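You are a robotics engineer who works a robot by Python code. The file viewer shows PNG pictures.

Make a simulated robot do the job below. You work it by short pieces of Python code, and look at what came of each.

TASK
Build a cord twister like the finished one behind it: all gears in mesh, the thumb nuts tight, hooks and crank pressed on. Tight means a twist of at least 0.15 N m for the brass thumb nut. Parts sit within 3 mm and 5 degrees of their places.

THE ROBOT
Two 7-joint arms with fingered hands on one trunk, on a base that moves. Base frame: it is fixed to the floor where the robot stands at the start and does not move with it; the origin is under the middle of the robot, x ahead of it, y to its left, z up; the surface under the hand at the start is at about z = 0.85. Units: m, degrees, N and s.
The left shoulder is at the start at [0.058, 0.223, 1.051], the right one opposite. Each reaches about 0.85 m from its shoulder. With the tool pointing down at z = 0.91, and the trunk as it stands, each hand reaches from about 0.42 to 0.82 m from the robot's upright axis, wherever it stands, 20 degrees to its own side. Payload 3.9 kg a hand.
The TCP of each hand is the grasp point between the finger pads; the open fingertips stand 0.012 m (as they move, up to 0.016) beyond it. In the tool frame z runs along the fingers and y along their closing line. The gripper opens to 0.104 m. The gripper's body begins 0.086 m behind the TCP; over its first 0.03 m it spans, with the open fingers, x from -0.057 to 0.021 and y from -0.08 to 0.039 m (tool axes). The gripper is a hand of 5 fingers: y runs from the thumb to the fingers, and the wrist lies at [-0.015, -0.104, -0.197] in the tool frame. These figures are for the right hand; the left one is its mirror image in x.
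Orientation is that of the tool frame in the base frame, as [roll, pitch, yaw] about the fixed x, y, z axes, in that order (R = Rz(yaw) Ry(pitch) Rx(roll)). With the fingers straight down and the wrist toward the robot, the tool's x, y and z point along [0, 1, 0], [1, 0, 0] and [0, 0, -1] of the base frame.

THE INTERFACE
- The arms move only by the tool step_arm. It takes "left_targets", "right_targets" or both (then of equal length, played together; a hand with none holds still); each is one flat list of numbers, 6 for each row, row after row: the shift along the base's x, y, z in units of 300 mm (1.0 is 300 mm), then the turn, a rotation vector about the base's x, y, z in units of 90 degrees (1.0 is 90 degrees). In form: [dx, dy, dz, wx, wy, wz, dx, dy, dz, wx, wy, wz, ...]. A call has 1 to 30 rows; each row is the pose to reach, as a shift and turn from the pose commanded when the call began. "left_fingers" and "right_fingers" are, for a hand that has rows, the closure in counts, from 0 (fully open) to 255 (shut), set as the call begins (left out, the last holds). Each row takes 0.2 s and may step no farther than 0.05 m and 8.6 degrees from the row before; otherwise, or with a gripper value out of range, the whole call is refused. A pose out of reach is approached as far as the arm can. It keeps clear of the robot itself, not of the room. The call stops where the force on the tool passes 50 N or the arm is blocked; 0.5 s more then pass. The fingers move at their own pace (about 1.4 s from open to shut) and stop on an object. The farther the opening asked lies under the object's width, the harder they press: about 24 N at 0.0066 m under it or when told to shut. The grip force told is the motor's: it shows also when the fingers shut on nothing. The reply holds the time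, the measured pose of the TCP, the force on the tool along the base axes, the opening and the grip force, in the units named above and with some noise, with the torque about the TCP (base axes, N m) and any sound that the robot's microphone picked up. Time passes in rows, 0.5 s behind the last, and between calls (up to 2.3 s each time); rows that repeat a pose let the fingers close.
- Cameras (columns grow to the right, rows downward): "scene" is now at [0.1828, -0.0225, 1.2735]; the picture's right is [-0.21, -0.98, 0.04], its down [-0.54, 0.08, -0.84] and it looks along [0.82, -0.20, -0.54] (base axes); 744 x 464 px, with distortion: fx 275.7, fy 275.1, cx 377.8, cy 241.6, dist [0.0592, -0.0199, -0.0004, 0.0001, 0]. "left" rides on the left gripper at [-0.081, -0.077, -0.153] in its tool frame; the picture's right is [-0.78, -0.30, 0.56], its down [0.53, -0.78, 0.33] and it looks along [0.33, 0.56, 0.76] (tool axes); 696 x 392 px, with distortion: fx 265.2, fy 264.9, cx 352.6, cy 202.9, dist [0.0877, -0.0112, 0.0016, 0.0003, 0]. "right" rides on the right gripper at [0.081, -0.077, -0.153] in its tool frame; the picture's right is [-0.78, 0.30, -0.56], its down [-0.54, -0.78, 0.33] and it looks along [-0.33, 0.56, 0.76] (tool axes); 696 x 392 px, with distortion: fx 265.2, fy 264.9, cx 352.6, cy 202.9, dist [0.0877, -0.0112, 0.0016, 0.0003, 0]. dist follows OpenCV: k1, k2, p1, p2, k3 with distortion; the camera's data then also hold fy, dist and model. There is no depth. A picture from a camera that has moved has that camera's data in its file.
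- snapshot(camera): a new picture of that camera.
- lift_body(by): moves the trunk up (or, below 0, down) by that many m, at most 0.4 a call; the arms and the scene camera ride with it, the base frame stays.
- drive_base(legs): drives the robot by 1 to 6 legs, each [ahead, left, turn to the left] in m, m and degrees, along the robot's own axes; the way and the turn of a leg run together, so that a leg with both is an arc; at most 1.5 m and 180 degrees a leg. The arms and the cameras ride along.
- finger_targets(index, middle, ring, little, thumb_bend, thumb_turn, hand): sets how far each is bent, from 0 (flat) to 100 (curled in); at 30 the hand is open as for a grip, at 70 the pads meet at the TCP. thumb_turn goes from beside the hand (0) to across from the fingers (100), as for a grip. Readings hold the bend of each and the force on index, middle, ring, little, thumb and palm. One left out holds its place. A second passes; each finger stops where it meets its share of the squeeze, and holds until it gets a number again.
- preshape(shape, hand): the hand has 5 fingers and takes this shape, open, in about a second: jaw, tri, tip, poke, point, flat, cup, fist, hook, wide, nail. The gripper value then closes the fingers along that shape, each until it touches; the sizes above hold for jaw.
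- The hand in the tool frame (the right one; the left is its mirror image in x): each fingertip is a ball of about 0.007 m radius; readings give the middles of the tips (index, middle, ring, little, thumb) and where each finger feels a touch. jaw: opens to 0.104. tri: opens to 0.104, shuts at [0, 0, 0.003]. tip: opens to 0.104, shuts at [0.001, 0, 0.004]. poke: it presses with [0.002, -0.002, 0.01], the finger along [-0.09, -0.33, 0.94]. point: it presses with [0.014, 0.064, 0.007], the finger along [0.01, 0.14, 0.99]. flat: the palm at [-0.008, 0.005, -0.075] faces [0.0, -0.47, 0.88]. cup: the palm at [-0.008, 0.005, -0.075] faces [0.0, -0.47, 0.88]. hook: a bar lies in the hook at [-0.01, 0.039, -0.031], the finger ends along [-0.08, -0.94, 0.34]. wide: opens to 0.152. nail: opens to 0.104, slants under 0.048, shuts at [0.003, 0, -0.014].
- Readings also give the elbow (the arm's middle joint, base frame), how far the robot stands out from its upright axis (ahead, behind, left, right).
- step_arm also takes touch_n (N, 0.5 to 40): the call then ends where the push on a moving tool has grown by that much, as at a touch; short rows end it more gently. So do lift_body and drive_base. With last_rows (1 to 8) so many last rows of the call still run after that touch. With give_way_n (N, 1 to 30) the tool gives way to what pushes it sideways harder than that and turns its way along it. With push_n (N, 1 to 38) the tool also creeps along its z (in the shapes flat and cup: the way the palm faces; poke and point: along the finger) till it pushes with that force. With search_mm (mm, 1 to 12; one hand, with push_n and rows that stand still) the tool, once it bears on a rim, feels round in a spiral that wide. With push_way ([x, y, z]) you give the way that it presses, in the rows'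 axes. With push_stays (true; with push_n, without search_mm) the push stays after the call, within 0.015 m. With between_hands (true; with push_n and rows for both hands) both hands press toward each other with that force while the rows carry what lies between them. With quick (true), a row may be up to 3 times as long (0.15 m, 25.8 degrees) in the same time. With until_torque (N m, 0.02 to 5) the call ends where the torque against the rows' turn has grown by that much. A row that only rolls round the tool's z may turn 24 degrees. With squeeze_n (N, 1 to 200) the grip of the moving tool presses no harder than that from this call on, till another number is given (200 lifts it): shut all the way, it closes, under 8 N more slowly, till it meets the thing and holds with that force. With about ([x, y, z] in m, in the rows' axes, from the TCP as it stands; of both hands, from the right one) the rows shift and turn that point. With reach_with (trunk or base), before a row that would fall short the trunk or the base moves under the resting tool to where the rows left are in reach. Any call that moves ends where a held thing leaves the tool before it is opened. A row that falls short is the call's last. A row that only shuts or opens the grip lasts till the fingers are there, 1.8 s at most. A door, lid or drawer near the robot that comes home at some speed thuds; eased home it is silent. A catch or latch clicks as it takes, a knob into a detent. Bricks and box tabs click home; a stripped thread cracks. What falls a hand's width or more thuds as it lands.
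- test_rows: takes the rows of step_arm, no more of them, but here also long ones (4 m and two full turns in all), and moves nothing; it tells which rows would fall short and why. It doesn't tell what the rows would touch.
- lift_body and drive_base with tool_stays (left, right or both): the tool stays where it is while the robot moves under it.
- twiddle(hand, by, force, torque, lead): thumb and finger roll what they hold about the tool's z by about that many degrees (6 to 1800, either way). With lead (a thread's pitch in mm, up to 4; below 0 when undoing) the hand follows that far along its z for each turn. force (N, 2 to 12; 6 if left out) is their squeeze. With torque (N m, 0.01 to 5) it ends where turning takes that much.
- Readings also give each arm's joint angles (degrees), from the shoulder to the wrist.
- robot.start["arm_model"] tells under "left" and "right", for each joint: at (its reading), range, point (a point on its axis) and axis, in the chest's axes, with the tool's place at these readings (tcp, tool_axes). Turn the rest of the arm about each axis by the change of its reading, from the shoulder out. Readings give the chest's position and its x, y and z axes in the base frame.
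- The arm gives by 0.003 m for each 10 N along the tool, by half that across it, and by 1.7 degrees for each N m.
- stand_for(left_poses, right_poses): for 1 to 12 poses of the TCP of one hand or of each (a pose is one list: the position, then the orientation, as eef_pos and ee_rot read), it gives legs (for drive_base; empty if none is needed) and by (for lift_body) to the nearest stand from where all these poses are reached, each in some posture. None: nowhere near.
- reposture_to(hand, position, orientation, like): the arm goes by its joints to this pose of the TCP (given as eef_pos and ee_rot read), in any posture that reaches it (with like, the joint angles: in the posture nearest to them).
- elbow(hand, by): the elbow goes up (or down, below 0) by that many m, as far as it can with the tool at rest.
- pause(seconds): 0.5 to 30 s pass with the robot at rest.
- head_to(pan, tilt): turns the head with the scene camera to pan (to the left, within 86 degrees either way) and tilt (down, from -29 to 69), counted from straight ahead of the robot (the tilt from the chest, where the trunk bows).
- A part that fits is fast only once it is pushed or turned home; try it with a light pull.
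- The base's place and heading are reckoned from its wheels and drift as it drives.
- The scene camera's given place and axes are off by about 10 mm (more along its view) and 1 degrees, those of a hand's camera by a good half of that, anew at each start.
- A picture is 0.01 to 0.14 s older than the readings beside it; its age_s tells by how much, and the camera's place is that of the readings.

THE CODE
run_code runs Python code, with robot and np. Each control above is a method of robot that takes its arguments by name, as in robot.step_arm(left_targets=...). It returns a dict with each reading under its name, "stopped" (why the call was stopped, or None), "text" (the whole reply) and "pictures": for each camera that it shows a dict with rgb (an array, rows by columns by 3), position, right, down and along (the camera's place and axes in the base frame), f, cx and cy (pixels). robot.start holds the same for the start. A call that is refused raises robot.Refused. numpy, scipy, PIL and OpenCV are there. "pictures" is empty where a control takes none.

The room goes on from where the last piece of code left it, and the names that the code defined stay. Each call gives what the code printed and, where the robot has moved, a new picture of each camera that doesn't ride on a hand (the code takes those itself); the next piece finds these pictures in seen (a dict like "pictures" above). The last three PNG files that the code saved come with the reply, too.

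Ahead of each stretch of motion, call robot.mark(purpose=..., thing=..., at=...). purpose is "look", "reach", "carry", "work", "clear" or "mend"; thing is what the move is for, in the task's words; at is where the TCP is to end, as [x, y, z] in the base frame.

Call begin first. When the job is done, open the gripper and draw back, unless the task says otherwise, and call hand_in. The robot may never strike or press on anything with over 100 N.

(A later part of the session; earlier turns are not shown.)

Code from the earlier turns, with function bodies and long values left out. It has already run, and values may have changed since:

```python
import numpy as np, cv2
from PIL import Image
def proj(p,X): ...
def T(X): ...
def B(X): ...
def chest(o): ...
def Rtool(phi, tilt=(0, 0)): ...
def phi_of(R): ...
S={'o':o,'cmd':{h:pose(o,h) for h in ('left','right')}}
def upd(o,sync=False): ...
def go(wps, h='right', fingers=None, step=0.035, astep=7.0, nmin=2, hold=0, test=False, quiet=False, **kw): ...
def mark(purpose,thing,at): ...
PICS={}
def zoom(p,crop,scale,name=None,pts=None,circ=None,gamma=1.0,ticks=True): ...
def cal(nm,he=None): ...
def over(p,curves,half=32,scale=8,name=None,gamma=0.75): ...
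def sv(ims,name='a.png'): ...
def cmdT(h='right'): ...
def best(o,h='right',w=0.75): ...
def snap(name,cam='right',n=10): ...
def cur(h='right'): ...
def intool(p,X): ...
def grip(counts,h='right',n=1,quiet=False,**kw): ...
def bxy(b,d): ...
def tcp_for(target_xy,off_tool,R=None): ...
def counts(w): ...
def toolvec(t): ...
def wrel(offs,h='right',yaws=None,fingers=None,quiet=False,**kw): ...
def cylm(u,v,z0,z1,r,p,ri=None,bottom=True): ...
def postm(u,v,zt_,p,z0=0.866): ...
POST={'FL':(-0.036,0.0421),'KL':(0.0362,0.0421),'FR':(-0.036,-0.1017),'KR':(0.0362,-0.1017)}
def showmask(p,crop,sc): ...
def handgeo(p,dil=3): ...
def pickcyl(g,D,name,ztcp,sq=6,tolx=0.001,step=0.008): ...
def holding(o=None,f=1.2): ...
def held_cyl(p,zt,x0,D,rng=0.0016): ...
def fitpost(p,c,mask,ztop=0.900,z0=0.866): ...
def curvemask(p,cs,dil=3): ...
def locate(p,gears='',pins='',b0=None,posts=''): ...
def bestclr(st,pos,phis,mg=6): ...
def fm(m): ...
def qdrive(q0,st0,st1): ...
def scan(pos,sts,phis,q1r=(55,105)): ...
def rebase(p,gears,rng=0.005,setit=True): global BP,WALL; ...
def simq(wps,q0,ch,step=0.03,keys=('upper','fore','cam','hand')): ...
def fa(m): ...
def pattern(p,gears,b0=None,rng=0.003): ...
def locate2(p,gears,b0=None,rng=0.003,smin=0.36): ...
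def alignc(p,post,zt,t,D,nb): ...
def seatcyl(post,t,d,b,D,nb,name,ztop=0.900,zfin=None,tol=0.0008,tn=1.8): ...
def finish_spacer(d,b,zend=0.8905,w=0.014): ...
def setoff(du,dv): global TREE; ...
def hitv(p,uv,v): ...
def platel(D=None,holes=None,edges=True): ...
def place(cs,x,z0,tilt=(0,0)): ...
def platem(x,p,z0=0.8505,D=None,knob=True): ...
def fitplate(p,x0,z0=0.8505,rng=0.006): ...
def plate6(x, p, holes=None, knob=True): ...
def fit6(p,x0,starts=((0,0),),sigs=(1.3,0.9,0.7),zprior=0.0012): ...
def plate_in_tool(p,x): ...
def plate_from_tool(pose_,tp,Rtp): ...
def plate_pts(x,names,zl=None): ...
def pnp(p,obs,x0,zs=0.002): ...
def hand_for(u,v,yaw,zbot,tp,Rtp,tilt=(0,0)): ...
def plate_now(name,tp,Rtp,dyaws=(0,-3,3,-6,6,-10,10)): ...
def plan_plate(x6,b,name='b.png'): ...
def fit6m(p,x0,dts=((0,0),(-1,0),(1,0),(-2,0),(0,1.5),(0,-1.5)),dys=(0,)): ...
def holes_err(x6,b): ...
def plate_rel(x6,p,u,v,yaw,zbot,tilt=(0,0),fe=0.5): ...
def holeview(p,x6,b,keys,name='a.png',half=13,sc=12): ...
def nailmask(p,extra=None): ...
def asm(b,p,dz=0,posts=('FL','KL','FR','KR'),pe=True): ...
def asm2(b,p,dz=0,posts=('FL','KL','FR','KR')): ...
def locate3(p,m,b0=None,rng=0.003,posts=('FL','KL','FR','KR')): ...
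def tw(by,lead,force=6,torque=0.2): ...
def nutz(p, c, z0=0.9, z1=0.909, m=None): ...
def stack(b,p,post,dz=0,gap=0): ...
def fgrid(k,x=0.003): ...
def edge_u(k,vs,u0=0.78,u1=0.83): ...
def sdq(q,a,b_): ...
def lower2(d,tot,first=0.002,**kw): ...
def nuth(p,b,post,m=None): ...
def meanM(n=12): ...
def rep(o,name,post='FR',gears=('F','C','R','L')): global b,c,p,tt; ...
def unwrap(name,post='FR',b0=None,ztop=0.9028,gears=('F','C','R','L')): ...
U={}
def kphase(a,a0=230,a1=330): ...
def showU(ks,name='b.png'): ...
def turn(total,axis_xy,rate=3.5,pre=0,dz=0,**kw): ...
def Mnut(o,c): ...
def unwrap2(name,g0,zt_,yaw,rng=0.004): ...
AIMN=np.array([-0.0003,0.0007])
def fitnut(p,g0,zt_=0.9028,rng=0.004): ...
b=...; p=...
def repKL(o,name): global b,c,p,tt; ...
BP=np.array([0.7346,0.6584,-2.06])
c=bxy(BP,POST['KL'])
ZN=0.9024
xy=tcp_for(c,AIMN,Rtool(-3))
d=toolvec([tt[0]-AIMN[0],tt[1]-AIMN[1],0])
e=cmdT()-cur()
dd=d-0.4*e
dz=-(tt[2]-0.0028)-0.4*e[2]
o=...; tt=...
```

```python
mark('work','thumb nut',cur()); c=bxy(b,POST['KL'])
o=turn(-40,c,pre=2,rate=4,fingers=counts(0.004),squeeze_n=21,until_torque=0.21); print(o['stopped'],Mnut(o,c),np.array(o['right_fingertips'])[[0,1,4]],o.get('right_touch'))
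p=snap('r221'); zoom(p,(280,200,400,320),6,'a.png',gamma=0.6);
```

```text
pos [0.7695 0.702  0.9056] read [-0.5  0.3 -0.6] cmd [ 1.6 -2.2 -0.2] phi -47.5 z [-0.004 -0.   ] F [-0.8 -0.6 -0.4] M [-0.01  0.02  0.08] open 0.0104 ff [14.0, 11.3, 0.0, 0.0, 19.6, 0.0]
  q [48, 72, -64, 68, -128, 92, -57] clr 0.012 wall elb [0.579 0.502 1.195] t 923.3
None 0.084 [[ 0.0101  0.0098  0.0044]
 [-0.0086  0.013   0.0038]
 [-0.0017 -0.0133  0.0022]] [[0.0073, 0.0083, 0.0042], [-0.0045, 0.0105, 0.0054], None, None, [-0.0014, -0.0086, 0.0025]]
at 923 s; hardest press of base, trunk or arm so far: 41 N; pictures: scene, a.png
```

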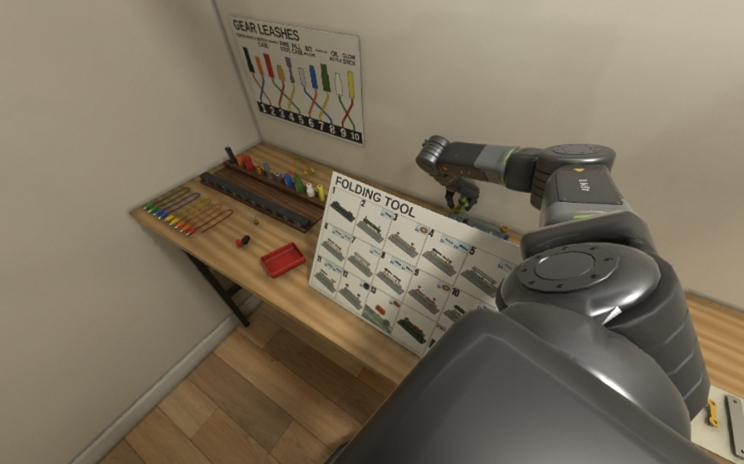

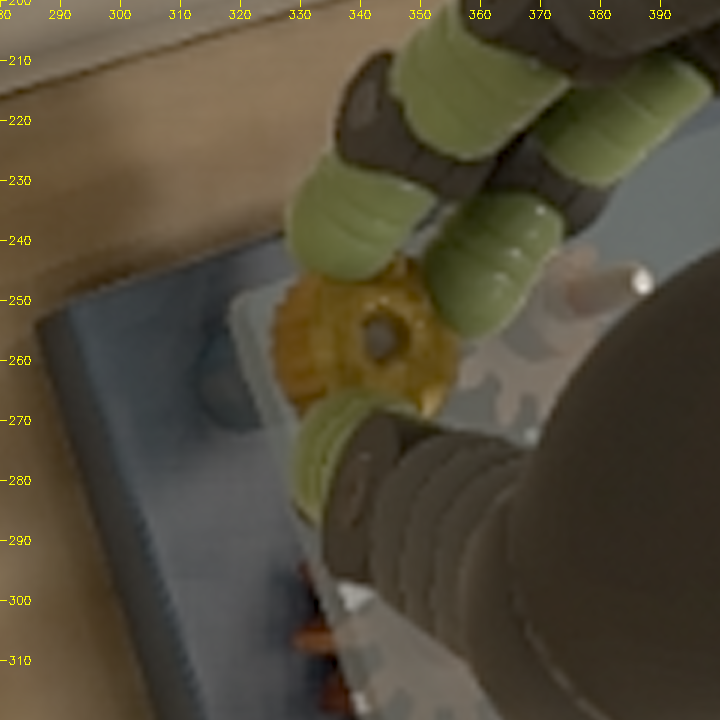

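```python
def stroke(i,phi0=-8,phi1=-48):
    global c,tt
    ph=phi_of(best(S['o'])[1]); mark('work','thumb nut',cur())
    o=turn(phi0-ph,c,pre=1,rate=8,fingers=counts(0.0255),squeeze_n=6,quiet=True)
    repKL(o,'r222_%d'%i); tt=intool(p,(*c,ZN+b[3])); d=toolvec([tt[0]-AIMN[0],tt[1]-0.0012,0]); d[2]=0.0036-tt[2]; print('corr',(d*1e3).round(1))
    if np.linalg.norm(d[:2])>0.0016 or abs(d[2])>0.0008: o=wrel([d*0.8,d*0.8],quiet=True)
    o=grip(255,squeeze_n=6,quiet=True); ft=np.array(o['right_fingertips']); dy=(ft[0,1]+ft[1,1])/2-ft[4,1]; print('dy',round(dy,4),o['right_finger forces'])
    if dy<0.0255: return o,None
    o=turn(phi1-phi0,c,pre=1,rate=5,fingers=counts(0.004),squeeze_n=21,until_torque=0.21); M=Mnut(o,c); print(o['stopped'],M); return o,M
for i in range(4):
    o,M=stroke(i)
    if M is None or o['stopped'] or M>0.19: break
p=snap('r223'); zoom(p,(280,200,400,320),6,'a.png',gamma=0.6);
```

```text
r222_0 [ 0.7338  0.6586 -2.0038  0.    ]  L0.23 C0.18 F0.24 R0.14 res 0.04 top (0.54, 0.9018) in tool [0.7 4.5 4.5] phase (6.6, 0.63)
corr [ 3.4  0.5 -0.3]
dy 0.0296 [1.9, 2.5, 0.1, 0.1, 2.4, 0.0]
pos [0.7702 0.6977 0.9069] read [ 0.2  0.7 -1.7] cmd [ 1.7  0.4 -1.7] phi -48.3 z [0.002 0.001] F [-4.3 -5.1  1.4] M [-0.03  0.09  0.11] open 0.0094 ff [16.4, 14.7, 0.0, 0.1, 19.7, 0.0]
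  q [47, 72, -62, 68, -128, 93, -56] clr 0.011 wall elb [0.578 0.498 1.196] t 930.8
None 0.109
r222_1 [ 0.7336  0.6587 -2.0323 -0.0001]  L0.24 C0.22 F0.19 R0.19 res 0.07 top (0.53, 0.9018) in tool [ 0.3 -0.2  3.2] phase (8.1, 0.73)
corr [-1.3  0.8  1. ]
dy 0.0274 [3.4, 2.7, 0.0, 0.0, 6.8, 0.1]
pos [0.773  0.7012 0.9098] read [ 0.7  0.6 -0.4] cmd [-0.9 -2.9 -3.8] phi -47.8 z [0.008 0.001] F [2.5 1.4 7.3] M [-0.02 -0.05  0.11] open 0.0071 ff [11.1, 6.6, 0.1, 0.1, 15.8, 0.0]
  q [47, 72, -61, 68, -129, 93, -57] clr 0.01 wall elb [0.577 0.5   1.194] t 939.1
None 0.108
r222_2 [ 0.7329  0.6581 -2.019  -0.0002]  L0.23 C0.19 F0.20 R0.17 res 0.05 top (0.57, 0.902) in tool [-1.6  1.3  3.8] phase (5.0, 1.95)
corr [-0.1 -1.3  0.2]
dy 0.0292 [2.9, 3.1, 0.1, 0.0, 5.0, 0.1]
pos [0.7702 0.7028 0.9054] read [ 0.6  1.4 -0.9] cmd [ 0.2  0.5 -0.3] phi -43.4 z [0.001 0.006] F [-2.2  1.4 -0.5] M [0.   0.03 0.21] open 0.0092 ff [16.9, 11.7, 0.0, 0.1, 21.7, 0.0]
  q [45, 73, -60, 70, -130, 91, -59] clr 0.021 wall elb [0.578 0.493 1.195] t 946.2
  STOPPED: stopped in row 9 (right hand): the torque grew by the amount asked; the commanded pose is now the measured one
stopped in row 9 (right hand): the torque grew by the amount asked; the commanded pose is now the measured one 0.218
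at 946 s; hardest press of base, trunk or arm so far: 41 N; pictures: scene, a.png
```

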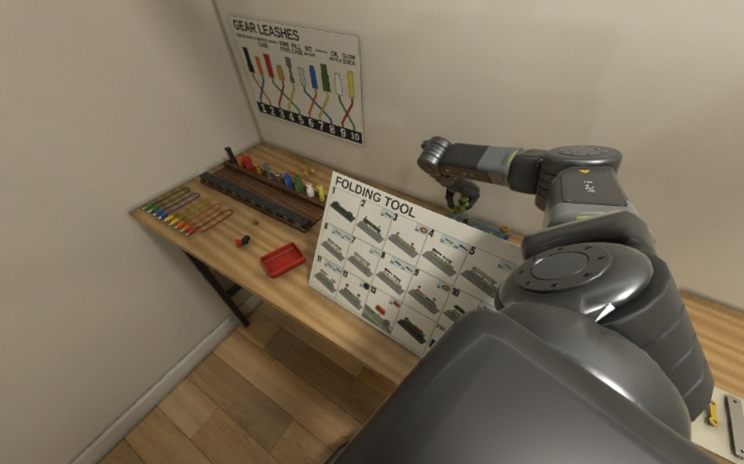

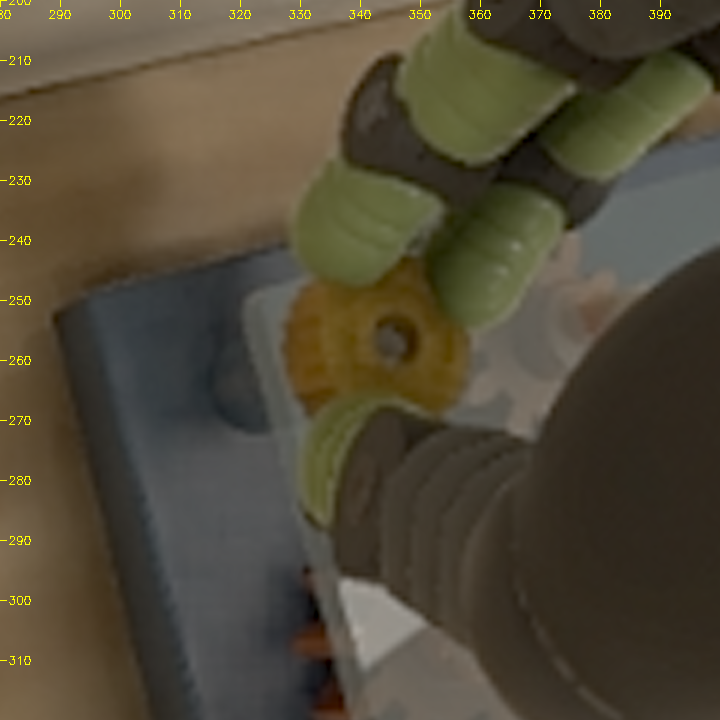

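```python
BP=np.array([0.7335,0.6584,-2.03]); cF=bxy(BP,POST['FL']); c0=cmdT(); xy=tcp_for(cF,AIMN,Rtool(12))
mark('clear','thumb nut',c0+[0,0,0.018])
o=wrel([(0,0,0),(0,0,0),(0,0,0.004),(-0.001,0,0.014)],fingers=counts(0.029),squeeze_n=6,quiet=True)
wps=[((0.76,0.70,0.926),-36),((0.715,0.70,0.928),-2),((*xy,0.918),12)]
q3,m=simq(wps+[((*xy,0.905),12),((*xy,0.905),-35)],o['right_joint angles'],chest(o)); print(q3.round(),fa(m))
mark('reach','thumb nut',[*xy,0.906]); o=go(wps,step=0.02,astep=8)
p=snap('r224'); g,s=fitnut(p,cF,0.9024); tt=intool(p,(*g,0.9024)); b,cs,msg=locate2(p,['L','C','K','G','R','F'],smin=0.2); print(g,cF,s,tt,b,msg)
zoom(p,(250,150,480,392),4,'a.png',circ=[proj(p,B(c_)) for c_ in cs+cylm(*g,0.8944,0.9024,0.011,p,0.0032)],gamma=0.6);
```

```text
[  41.   78.  -63.   91. -129.   92.  -51.] 0.049u e0.000 j6:22 q6:58 dq4 up49 fo54 ha62 ca91 fi182 wa30
pos [0.6985 0.7015 0.9197] read [ 0.1  0.7 -0.4] cmd [-0.2  0.4 -1.7] phi 12.1 z [-0.004  0.006] F [ 0.1 -0.1  0.2] M [-0.03  0.03 -0.03] open 0.0281 ff [0.0, 0.1, 0.1, 0.1, 0.0, 0.1]
  q [35, 94, -66, 104, -138, 58, -78] clr 0.063 fore elb [0.58  0.407 1.277] t 950.4
[0.69902451 0.70204053] [0.69901389 0.7017488 ] 0.5681462988415071 [0.00026828 0.00067405 0.01728743] [ 0.72793716  0.708985   -5.67958066 -0.02852173]  L0.21 C0.18 K0.07 G0.02 R0.28 F0.10 res 6.51
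at 950 s; hardest press of base, trunk or arm so far: 41 N; pictures: scene, a.png
```

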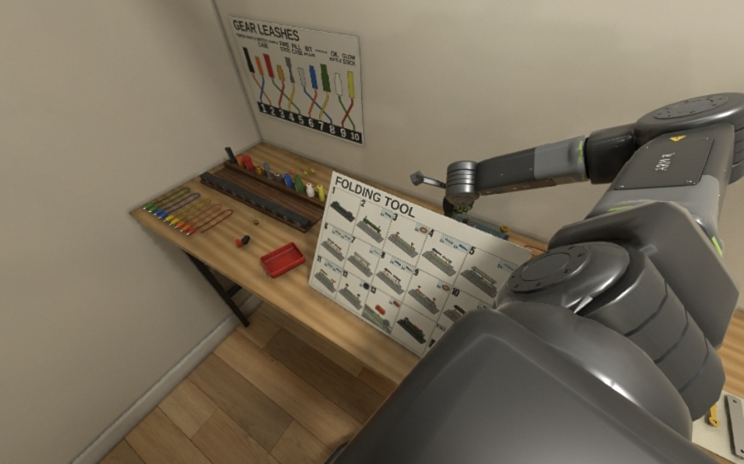

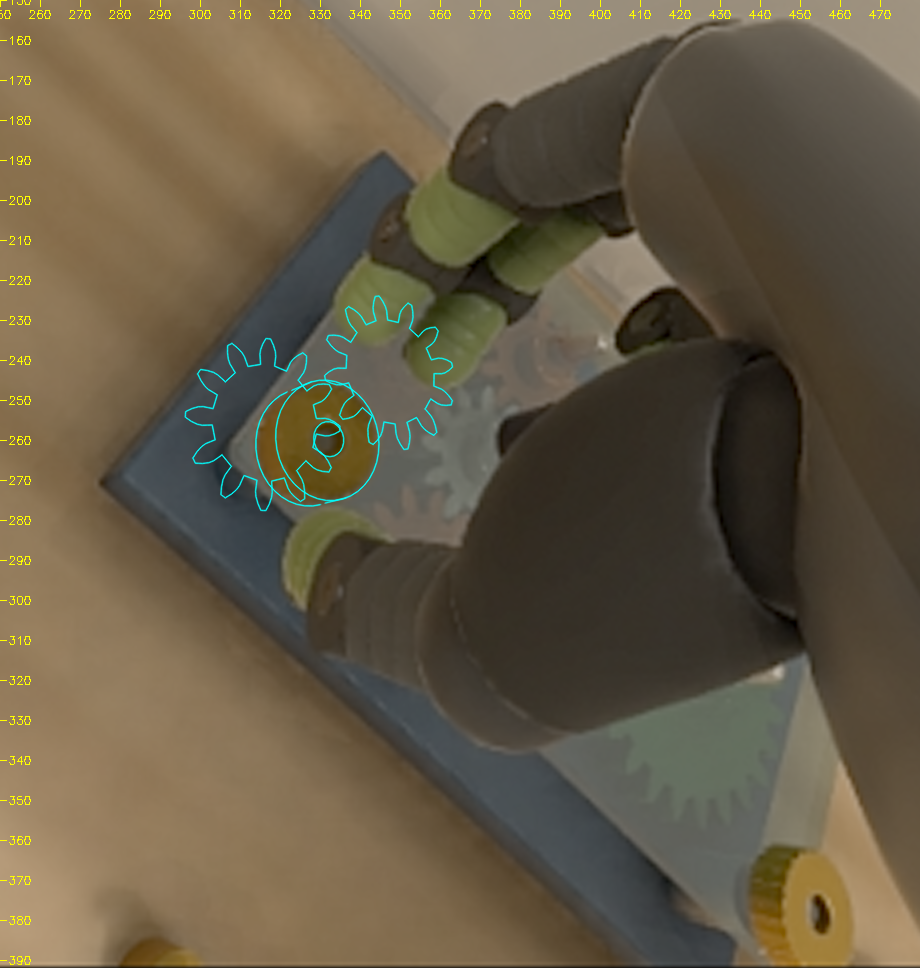

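```python
e=cmdT()-cur(); d=toolvec([tt[0]-AIMN[0],tt[1]-0.001,0]); dd=d-0.4*e; dz=-(tt[2]-0.0033)-0.6*e[2]
o=wrel([(dd[0]*0.8,dd[1]*0.8,dz*0.35),(dd[0],dd[1],dz*0.8),(dd[0],dd[1],dz)],fingers=counts(0.0255))
p=snap('r225'); g,s=fitnut(p,g,0.9024,0.002); tt=intool(p,(*g,0.9024)); print(g,s,tt)
d=toolvec([tt[0]-AIMN[0],tt[1]-0.0012,0]); d[2]=0.0035-tt[2]
if np.linalg.norm(d[:2])>0.0016 or abs(d[2])>0.0009: o=wrel([d*0.8,d*0.8])
o=grip(255,squeeze_n=6); ft=np.array(o['right_fingertips']); dy=(ft[0,1]+ft[1,1])/2-ft[4,1]; print('dy',round(dy,4))
if dy>0.0255:
    mark('work','thumb nut',cur()); c=g
    o=turn(-45,c,pre=1,rate=5,fingers=counts(0.004),squeeze_n=21,until_torque=0.21); print(o['stopped'],Mnut(o,c))
p=snap('r226'); zoom(p,(280,200,400,320),6,'a.png',gamma=0.6);
```

```text
pos [0.6985 0.701  0.9045] read [ 1.3 -0.1 -1.2] cmd [-0.6  1.2  0.6] phi 12.0 z [-0.004  0.006] F [0.8 0.9 0.2] M [ 0.05  0.   -0.04] open 0.0262 ff [0.0, 0.0, 0.0, 0.0, 0.1, 0.1]
  q [34, 93, -67, 103, -140, 57, -77] clr 0.062 fore elb [0.581 0.411 1.269] t 951.5
[0.69892066 0.70152133] 0.5495815769298323 [0.00039987 0.00050351 0.00206019]
pos [0.6968 0.7019 0.9056] read [ 0.2  0.9 -1. ] cmd [0.4 0.8 0.6] phi 12.0 z [-0.004  0.006] F [-0.4  0.6 -0.3] M [ 0.03 -0.01 -0.02] open 0.0262 ff [0.0, 0.1, 0.1, 0.0, 0.1, 0.0]
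  q [34, 93, -67, 103, -140, 57, -77] clr 0.061 fore elb [0.581 0.411 1.269] t 952.2
pos [0.6974 0.7022 0.9052] read [ 0.9  1.3 -1.4] cmd [-0.2  0.5  1. ] phi 12.0 z [-0.004  0.006] F [2.1 0.3 0.1] M [-0.   -0.03  0.  ] open 0.0154 ff [3.0, 2.2, 0.0, 0.1, 3.7, 0.0]
  q [34, 93, -67, 103, -140, 57, -77] clr 0.061 fore elb [0.582 0.411 1.269] t 953.6
dy 0.0286
pos [0.6995 0.7043 0.9094] read [ 0.4 -0.2 -1.4] cmd [-1.3 -0.7 -3.2] phi -33.0 z [0.007 0.009] F [2.5 3.2 6.9] M [ 0.01 -0.02  0.13] open 0.0097 ff [10.2, 9.3, 0.0, 0.1, 18.5, 0.0]
  q [40, 79, -60, 92, -131, 92, -52] clr 0.058 upper elb [0.582 0.463 1.213] t 956.8
None 0.125
at 957 s; hardest press of base, trunk or arm so far: 41 N; pictures: scene, a.png
```

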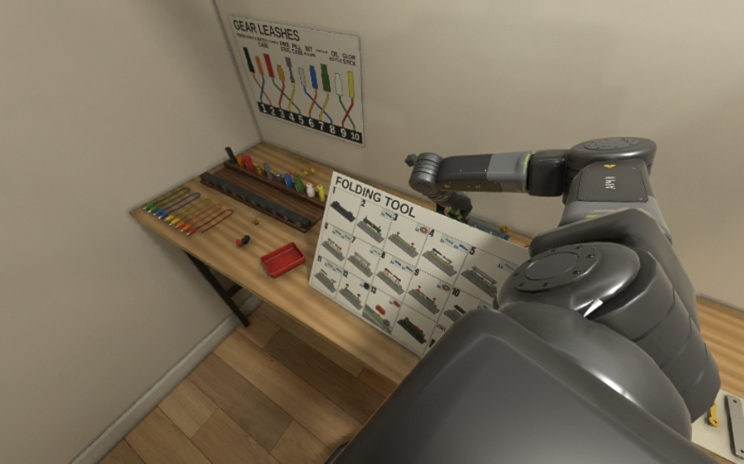

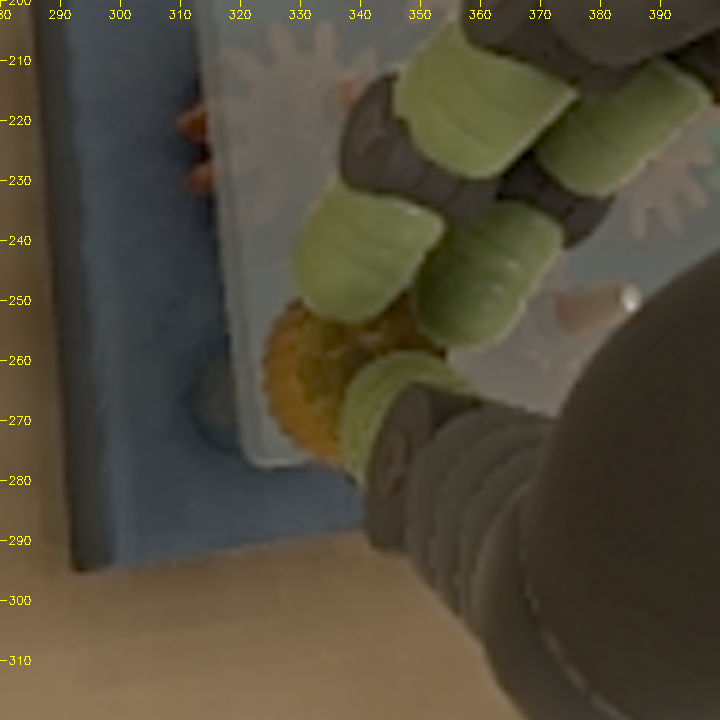

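```python
def nutphase(name,g,z=0.9022,a=(215,300)):
    U[name]=unwrap2(name,g,z,BP[2],0.001); return kphase(U[name][0],*a)
def stroke2(i,phi0=12,phi1=-36,ztool=0.0027):
    global c,tt,g,p
    ph=phi_of(best(S['o'])[1]); mark('work','thumb nut',cur())
    o=wrel([(0,0,0)]*2,fingers=counts(0.0265),squeeze_n=6,quiet=True)
    r=S['cmd']['right'][0]; o=turn(phi0-ph,T(r)[:2]+cur()[:2]-T(r)[:2],rate=8,quiet=True)
    nm='r227_%d'%i; p=snap(nm); g,s=fitnut(p,g,0.9024,0.002); tt=intool(p,(*g,0.9024)); d=toolvec([tt[0]-AIMN[0],tt[1]-0.0012,0]); d[2]=ztool-tt[2]; print('corr',(d*1e3).round(1),'phase',nutphase(nm,g,a=(130,215)),kphase(U[nm][0],270,350))
    if np.linalg.norm(d[:2])>0.0016 or abs(d[2])>0.0006:
        o=wrel([d*0.8,d*0.8],quiet=True); p=snap(nm+'b'); g,s=fitnut(p,g,0.9024,0.002); tt=intool(p,(*g,0.9024)); print(tt)
    o=grip(255,squeeze_n=6,quiet=True); ft=np.array(o['right_fingertips']); dy=(ft[0,1]+ft[1,1])/2-ft[4,1]; print('dy',round(dy,4),o['right_finger forces'],cur())
    if dy<0.0255: return o,None
    c=g; o=turn(phi1-phi0,c,pre=1,rate=5,dz=-0.0008,fingers=counts(0.004),squeeze_n=21,until_torque=0.21); M=Mnut(o,c); print(o['stopped'],M); return o,M
print(nutphase('r225',g,a=(130,215)),kphase(U['r225'][0],270,350))
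o,M=stroke2(0)
p=snap('r228'); zoom(p,(280,200,400,320),6,'a.png',gamma=0.6); showU(['r225','r227_0'])
```

```text
(5.6, 0.58) (11.8, 0.76)
corr [ 0.2 -0.4 -2.3] phase (11.2, 0.12) (11.7, 0.87)
[-0.00050783  0.0009571   0.00352382]
dy 0.0292 [1.7, 2.3, 0.1, 0.0, 5.1, 0.0] [0.69907089 0.70258052 0.90552485]
pos [0.6983 0.7048 0.9045] read [-0.3  0.3 -0.8] cmd [-0.1  0.1 -0.3] phi -30.8 z [0.002 0.   ] F [-2.5  1.4  1. ] M [-0.04 -0.02  0.24] open 0.0115 ff [17.9, 13.0, 0.0, 0.1, 23.0, 0.0]
  q [38, 79, -59, 92, -132, 91, -54] clr 0.057 upper elb [0.582 0.462 1.21 ] t 965.4
  STOPPED: stopped in row 11 (right hand): the torque grew by the amount asked; the commanded pose is now the measured on
stopped in row 11 (right hand): the torque grew by the amount asked; the commanded pose is now the measured one 0.244
at 965 s; hardest press of base, trunk or arm so far: 41 N; pictures: scene, a.png, b.png
```

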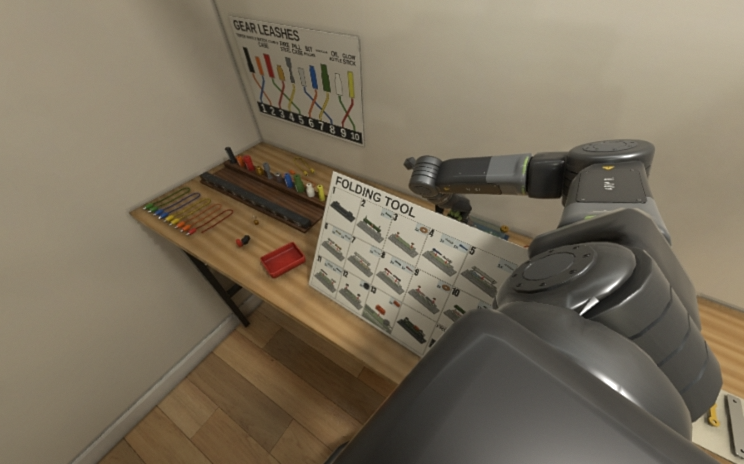

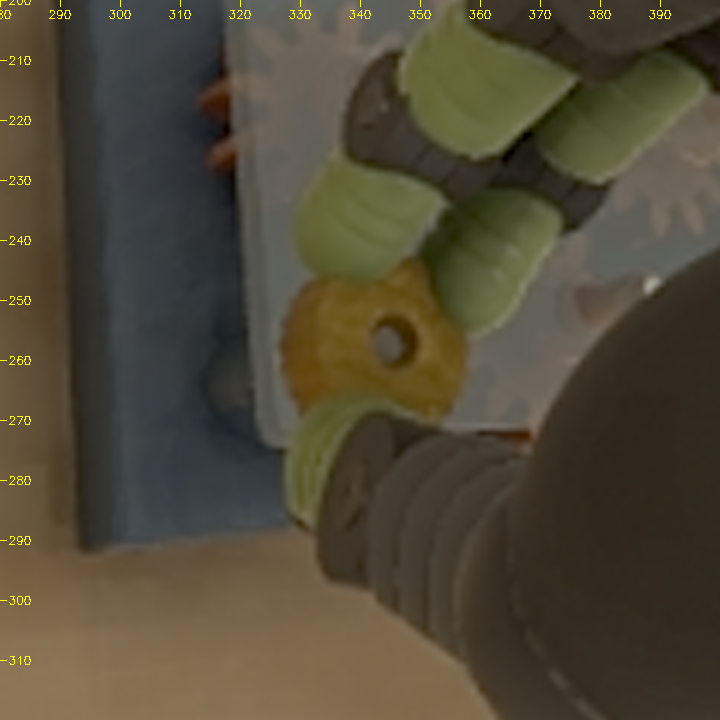

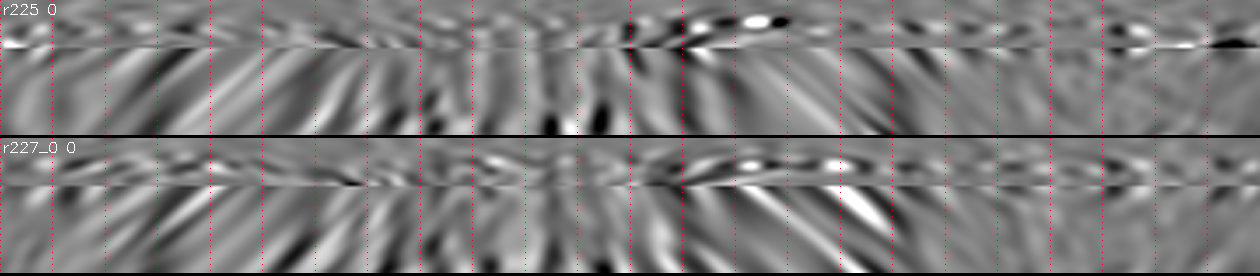

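```python
ims=[]
for k,X in [('r87',(0.716,1.076,0.865)),('r88',(0.716,1.076,0.865)),('r150',(0.710,1.077,0.865)),('r149',(0.62,0.658,0.865)),('r161',(0.62,0.658,0.865)),('r151',(0.710,1.077,0.865))]:
    q=cal(k); uv=proj(q,B(np.array([X])))[0]; x,y=int(uv[0]),int(uv[1]); ims.append(zoom(q,(x-30,y-30,x+30,y+30),7,gamma=0.65)); print(k,T(q['position']).round(3),uv.round())
Image.fromarray(np.vstack([np.hstack(ims[:3]),np.hstack(ims[3:])])).save('a.png')
q=cal('r159'); zoom(q,(190,0,360,180),6.5,'b.png',gamma=0.7); print(T(q['position']))
q=cal('r160'); zoom(q,(240,10,380,200),6,'c.png',gamma=0.7); print(T(q['position']))
```

```text
r87 [0.638 1.113 1.048] [163. 167.]
r88 [0.637 1.115 1.025] [167. 146.]
r150 [0.626 1.086 1.11 ] [237. 230.]
r149 [0.624 0.724 1.11 ] [229. 372.]
r161 [0.602 0.617 1.099] [113. 262.]
r151 [0.62  1.093 1.037] [278. 203.]
[0.79330527 0.50508717 1.05940998]
[0.77162756 0.56760239 1.1025525 ]
at 965 s; hardest press of base, trunk or arm so far: 41 N; pictures: a.png, b.png, c.png
```

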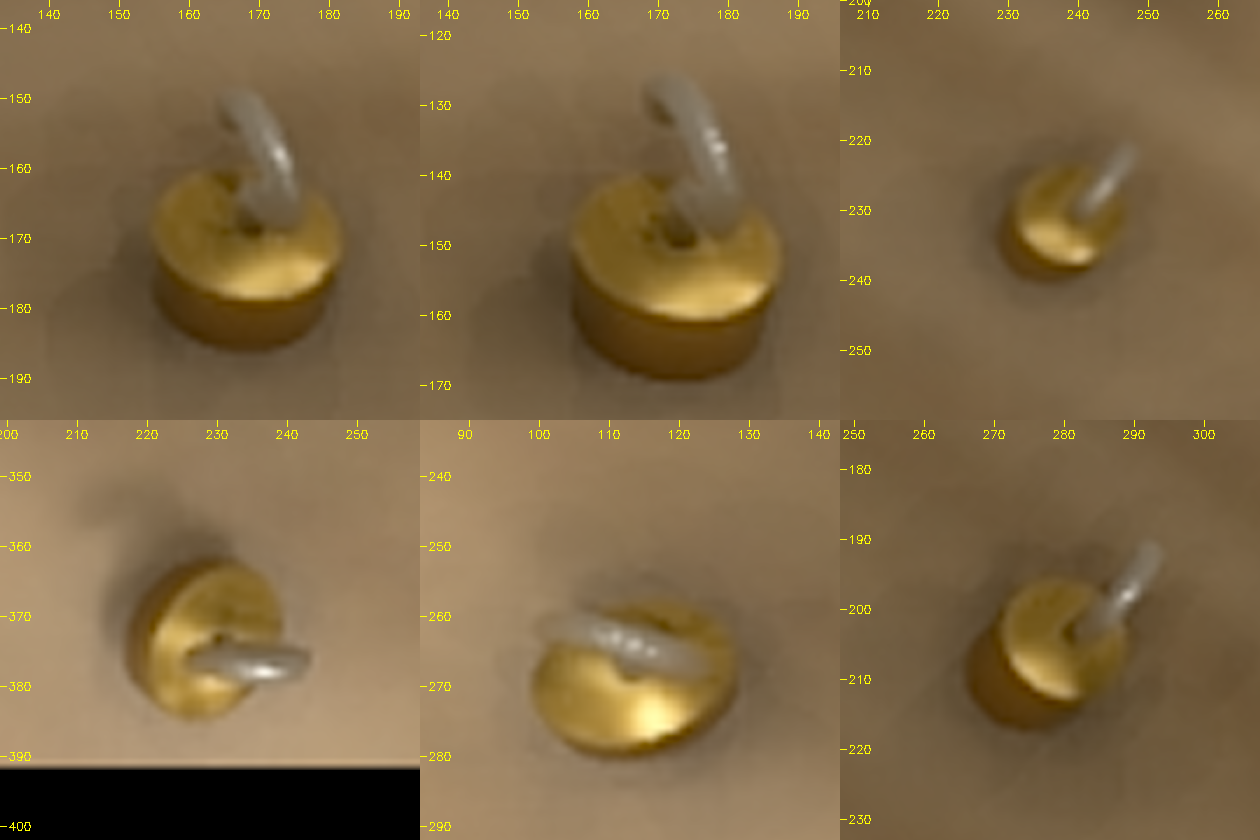

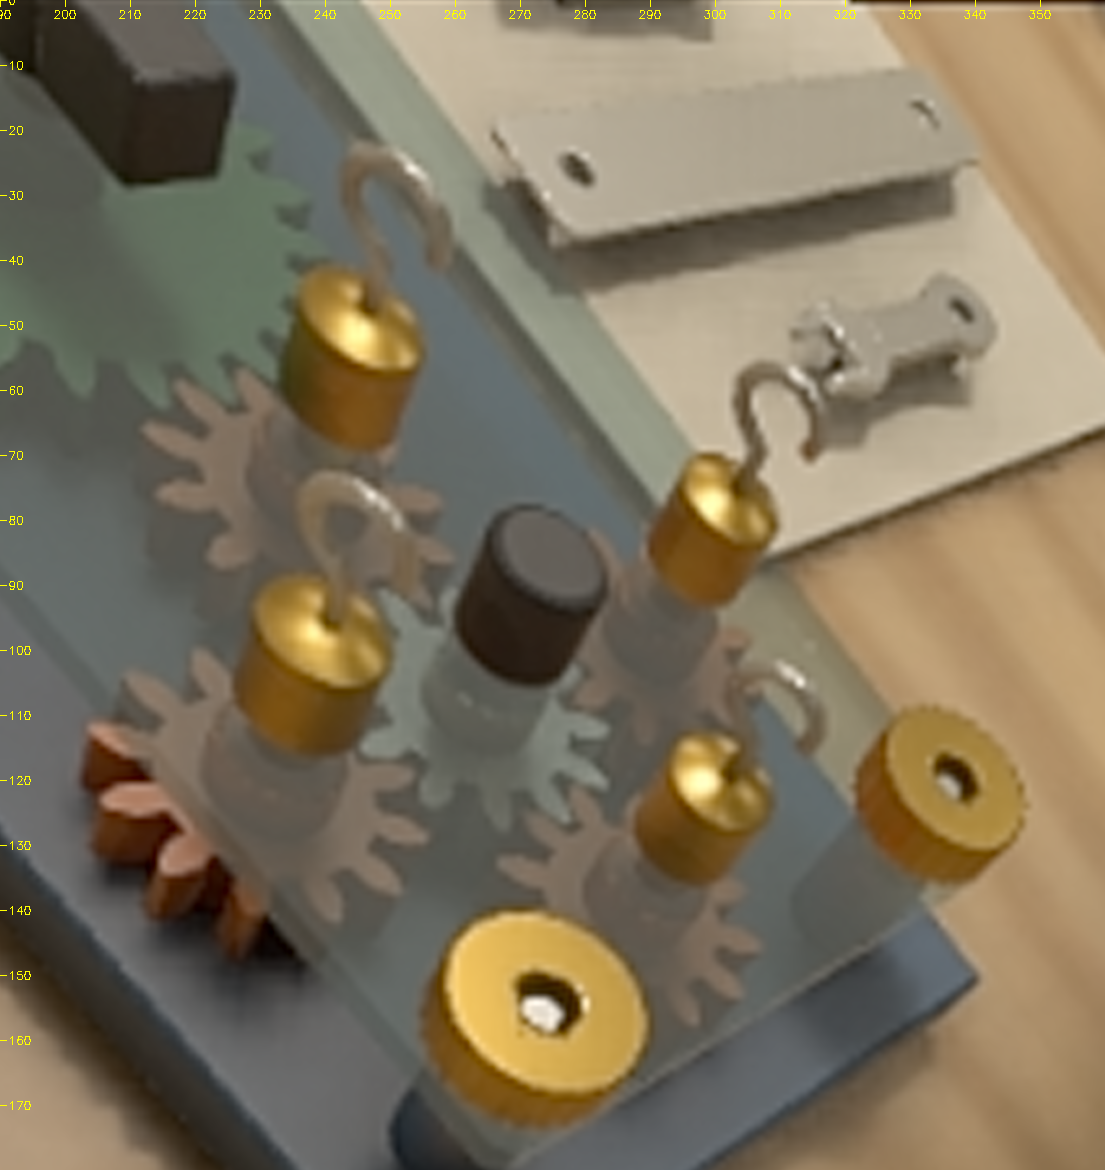

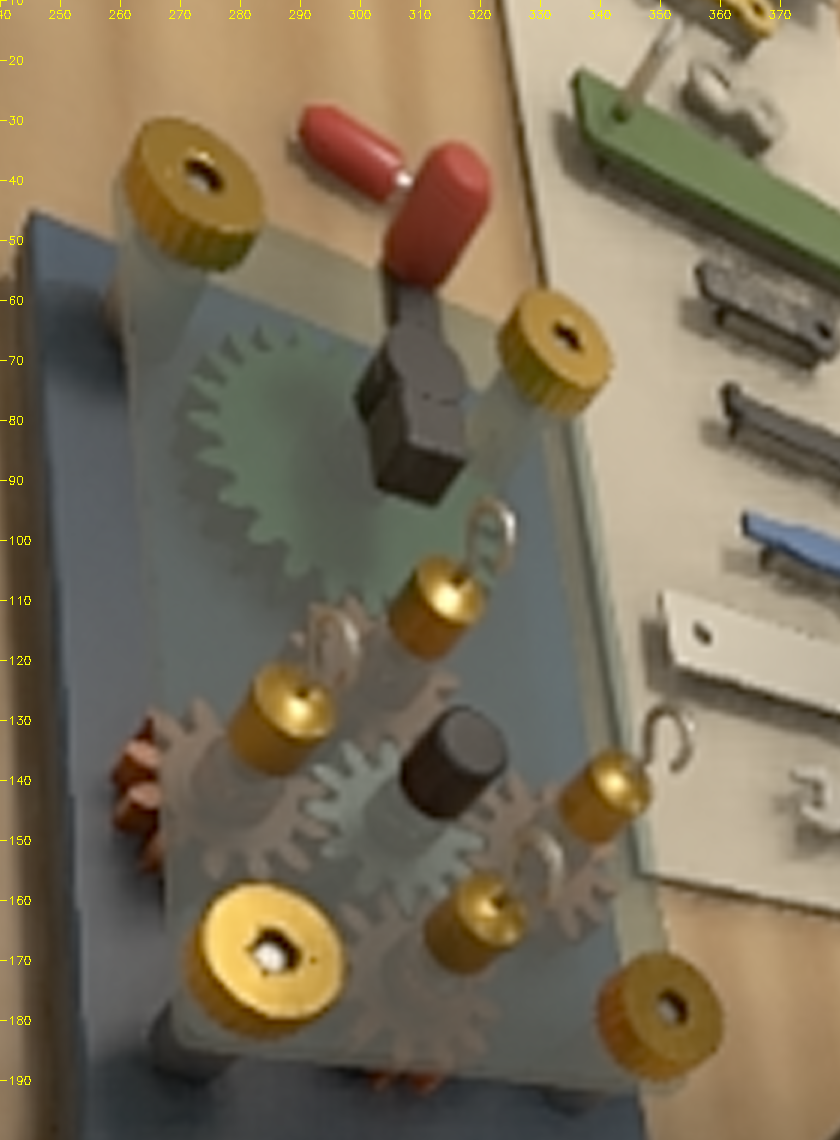

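```python
Image.fromarray(PICS['r160']['rgb']).resize((1392,784),Image.BICUBIC).save('a.png')
Image.fromarray(PICS['r149']['rgb']).resize((1392,784),Image.BICUBIC).save('b.png')
Image.fromarray(PICS['r88']['rgb']).resize((1392,784),Image.BICUBIC).save('c.png')
```

```text
at 965 s; hardest press of base, trunk or arm so far: 41 N; pictures: a.png, b.png, c.png
```

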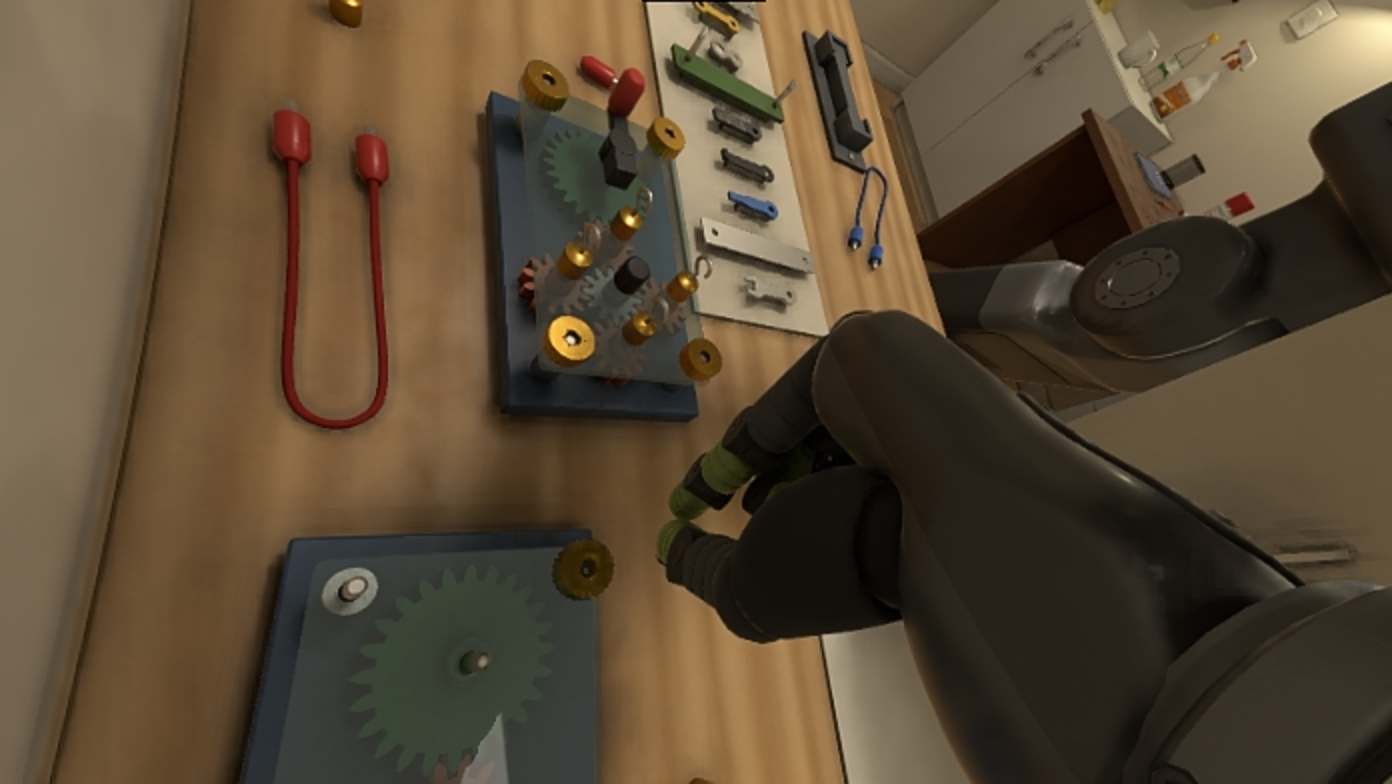

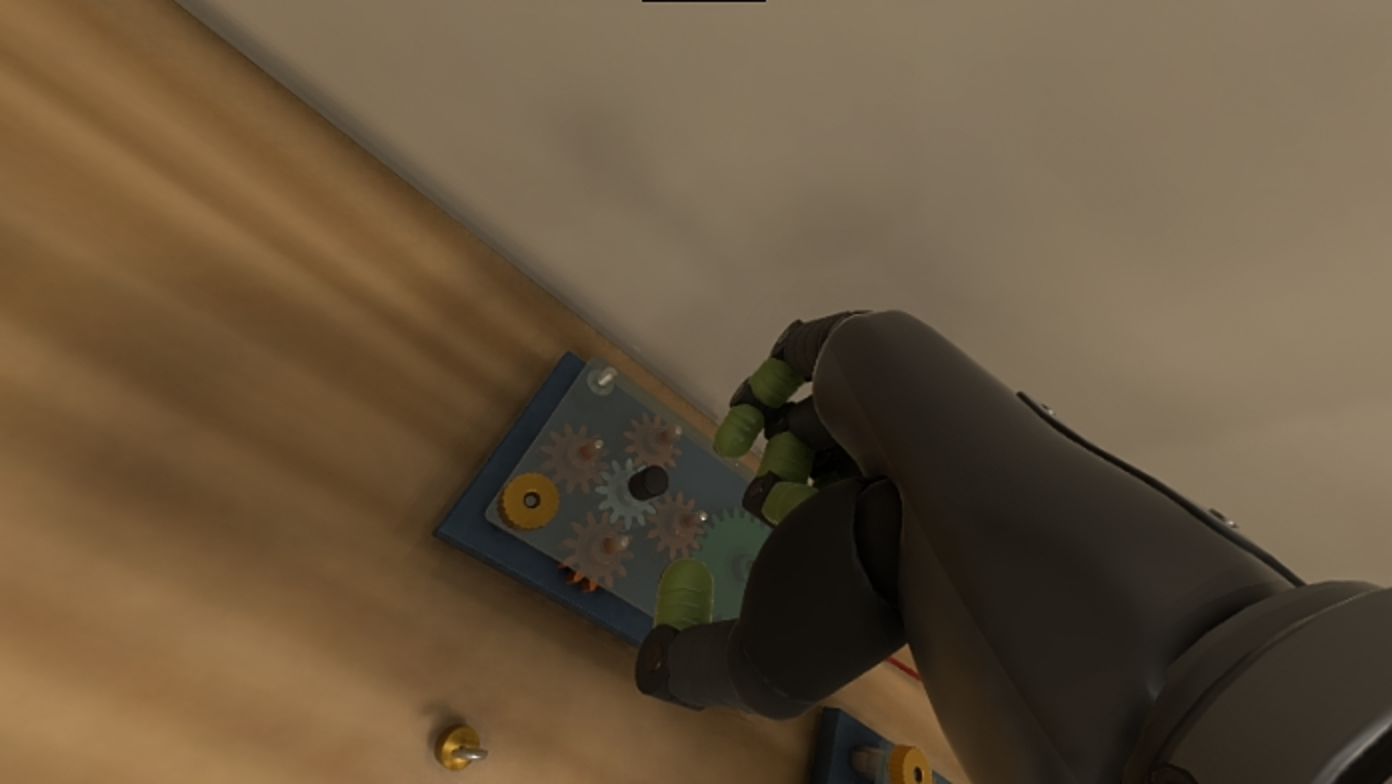

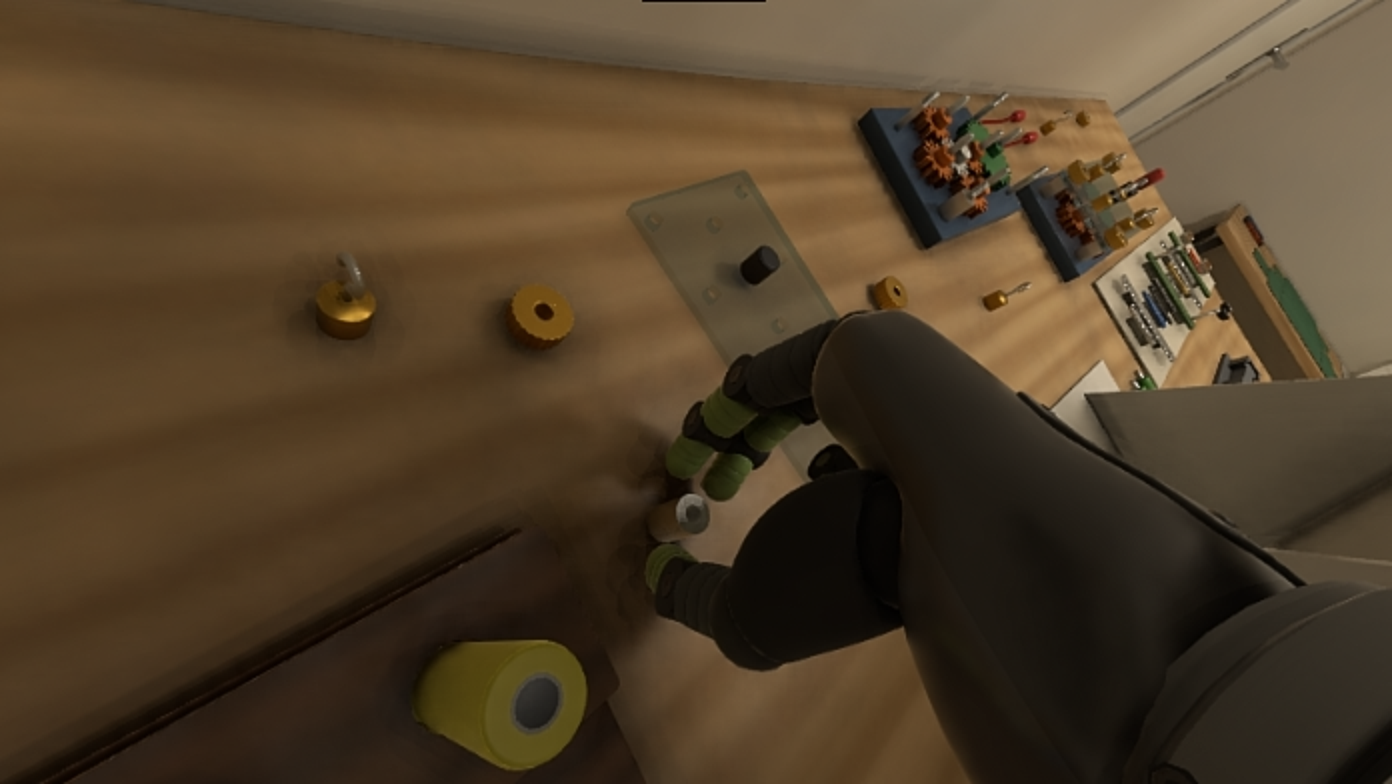

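```python
ims=[]
for nm,g in [('r87',(0.710,1.077)),('r88',(0.710,1.077)),('r150',(0.710,1.077)),('r151',(0.710,1.077))]:
    p=cal(nm); uv=proj(p,B((*g,0.865)))[0]; x,y=int(uv[0]),int(uv[1]); print(nm,T(p['position']).round(3),uv.round(0))
    ims.append(zoom(p,(x-32,y-32,x+32,y+32),6,gamma=0.75))
sv(ims,'a.png')
p=cal('r160'); zoom(p,(240,20,380,210),6,'b.png',gamma=0.75); print(T(p['position']))
p=cal('r159'); print(T(p['position'])); uv=proj(p,B((0.65,0.39,0.90)))[0]; x,y=int(uv[0]),int(uv[1]); zoom(p,(x-100,y-80,x+100,y+80),6,'c.png',gamma=0.75)
```

```text
r87 [0.638 1.113 1.048] [166. 176.]
r88 [0.637 1.115 1.025] [170. 156.]
r150 [0.626 1.086 1.11 ] [237. 230.]
r151 [0.62  1.093 1.037] [278. 203.]
[0.77162756 0.56760239 1.1025525 ]
[0.79330527 0.50508717 1.05940998]
at 965 s; hardest press of base, trunk or arm so far: 41 N; pictures: a.png, b.png, c.png
```

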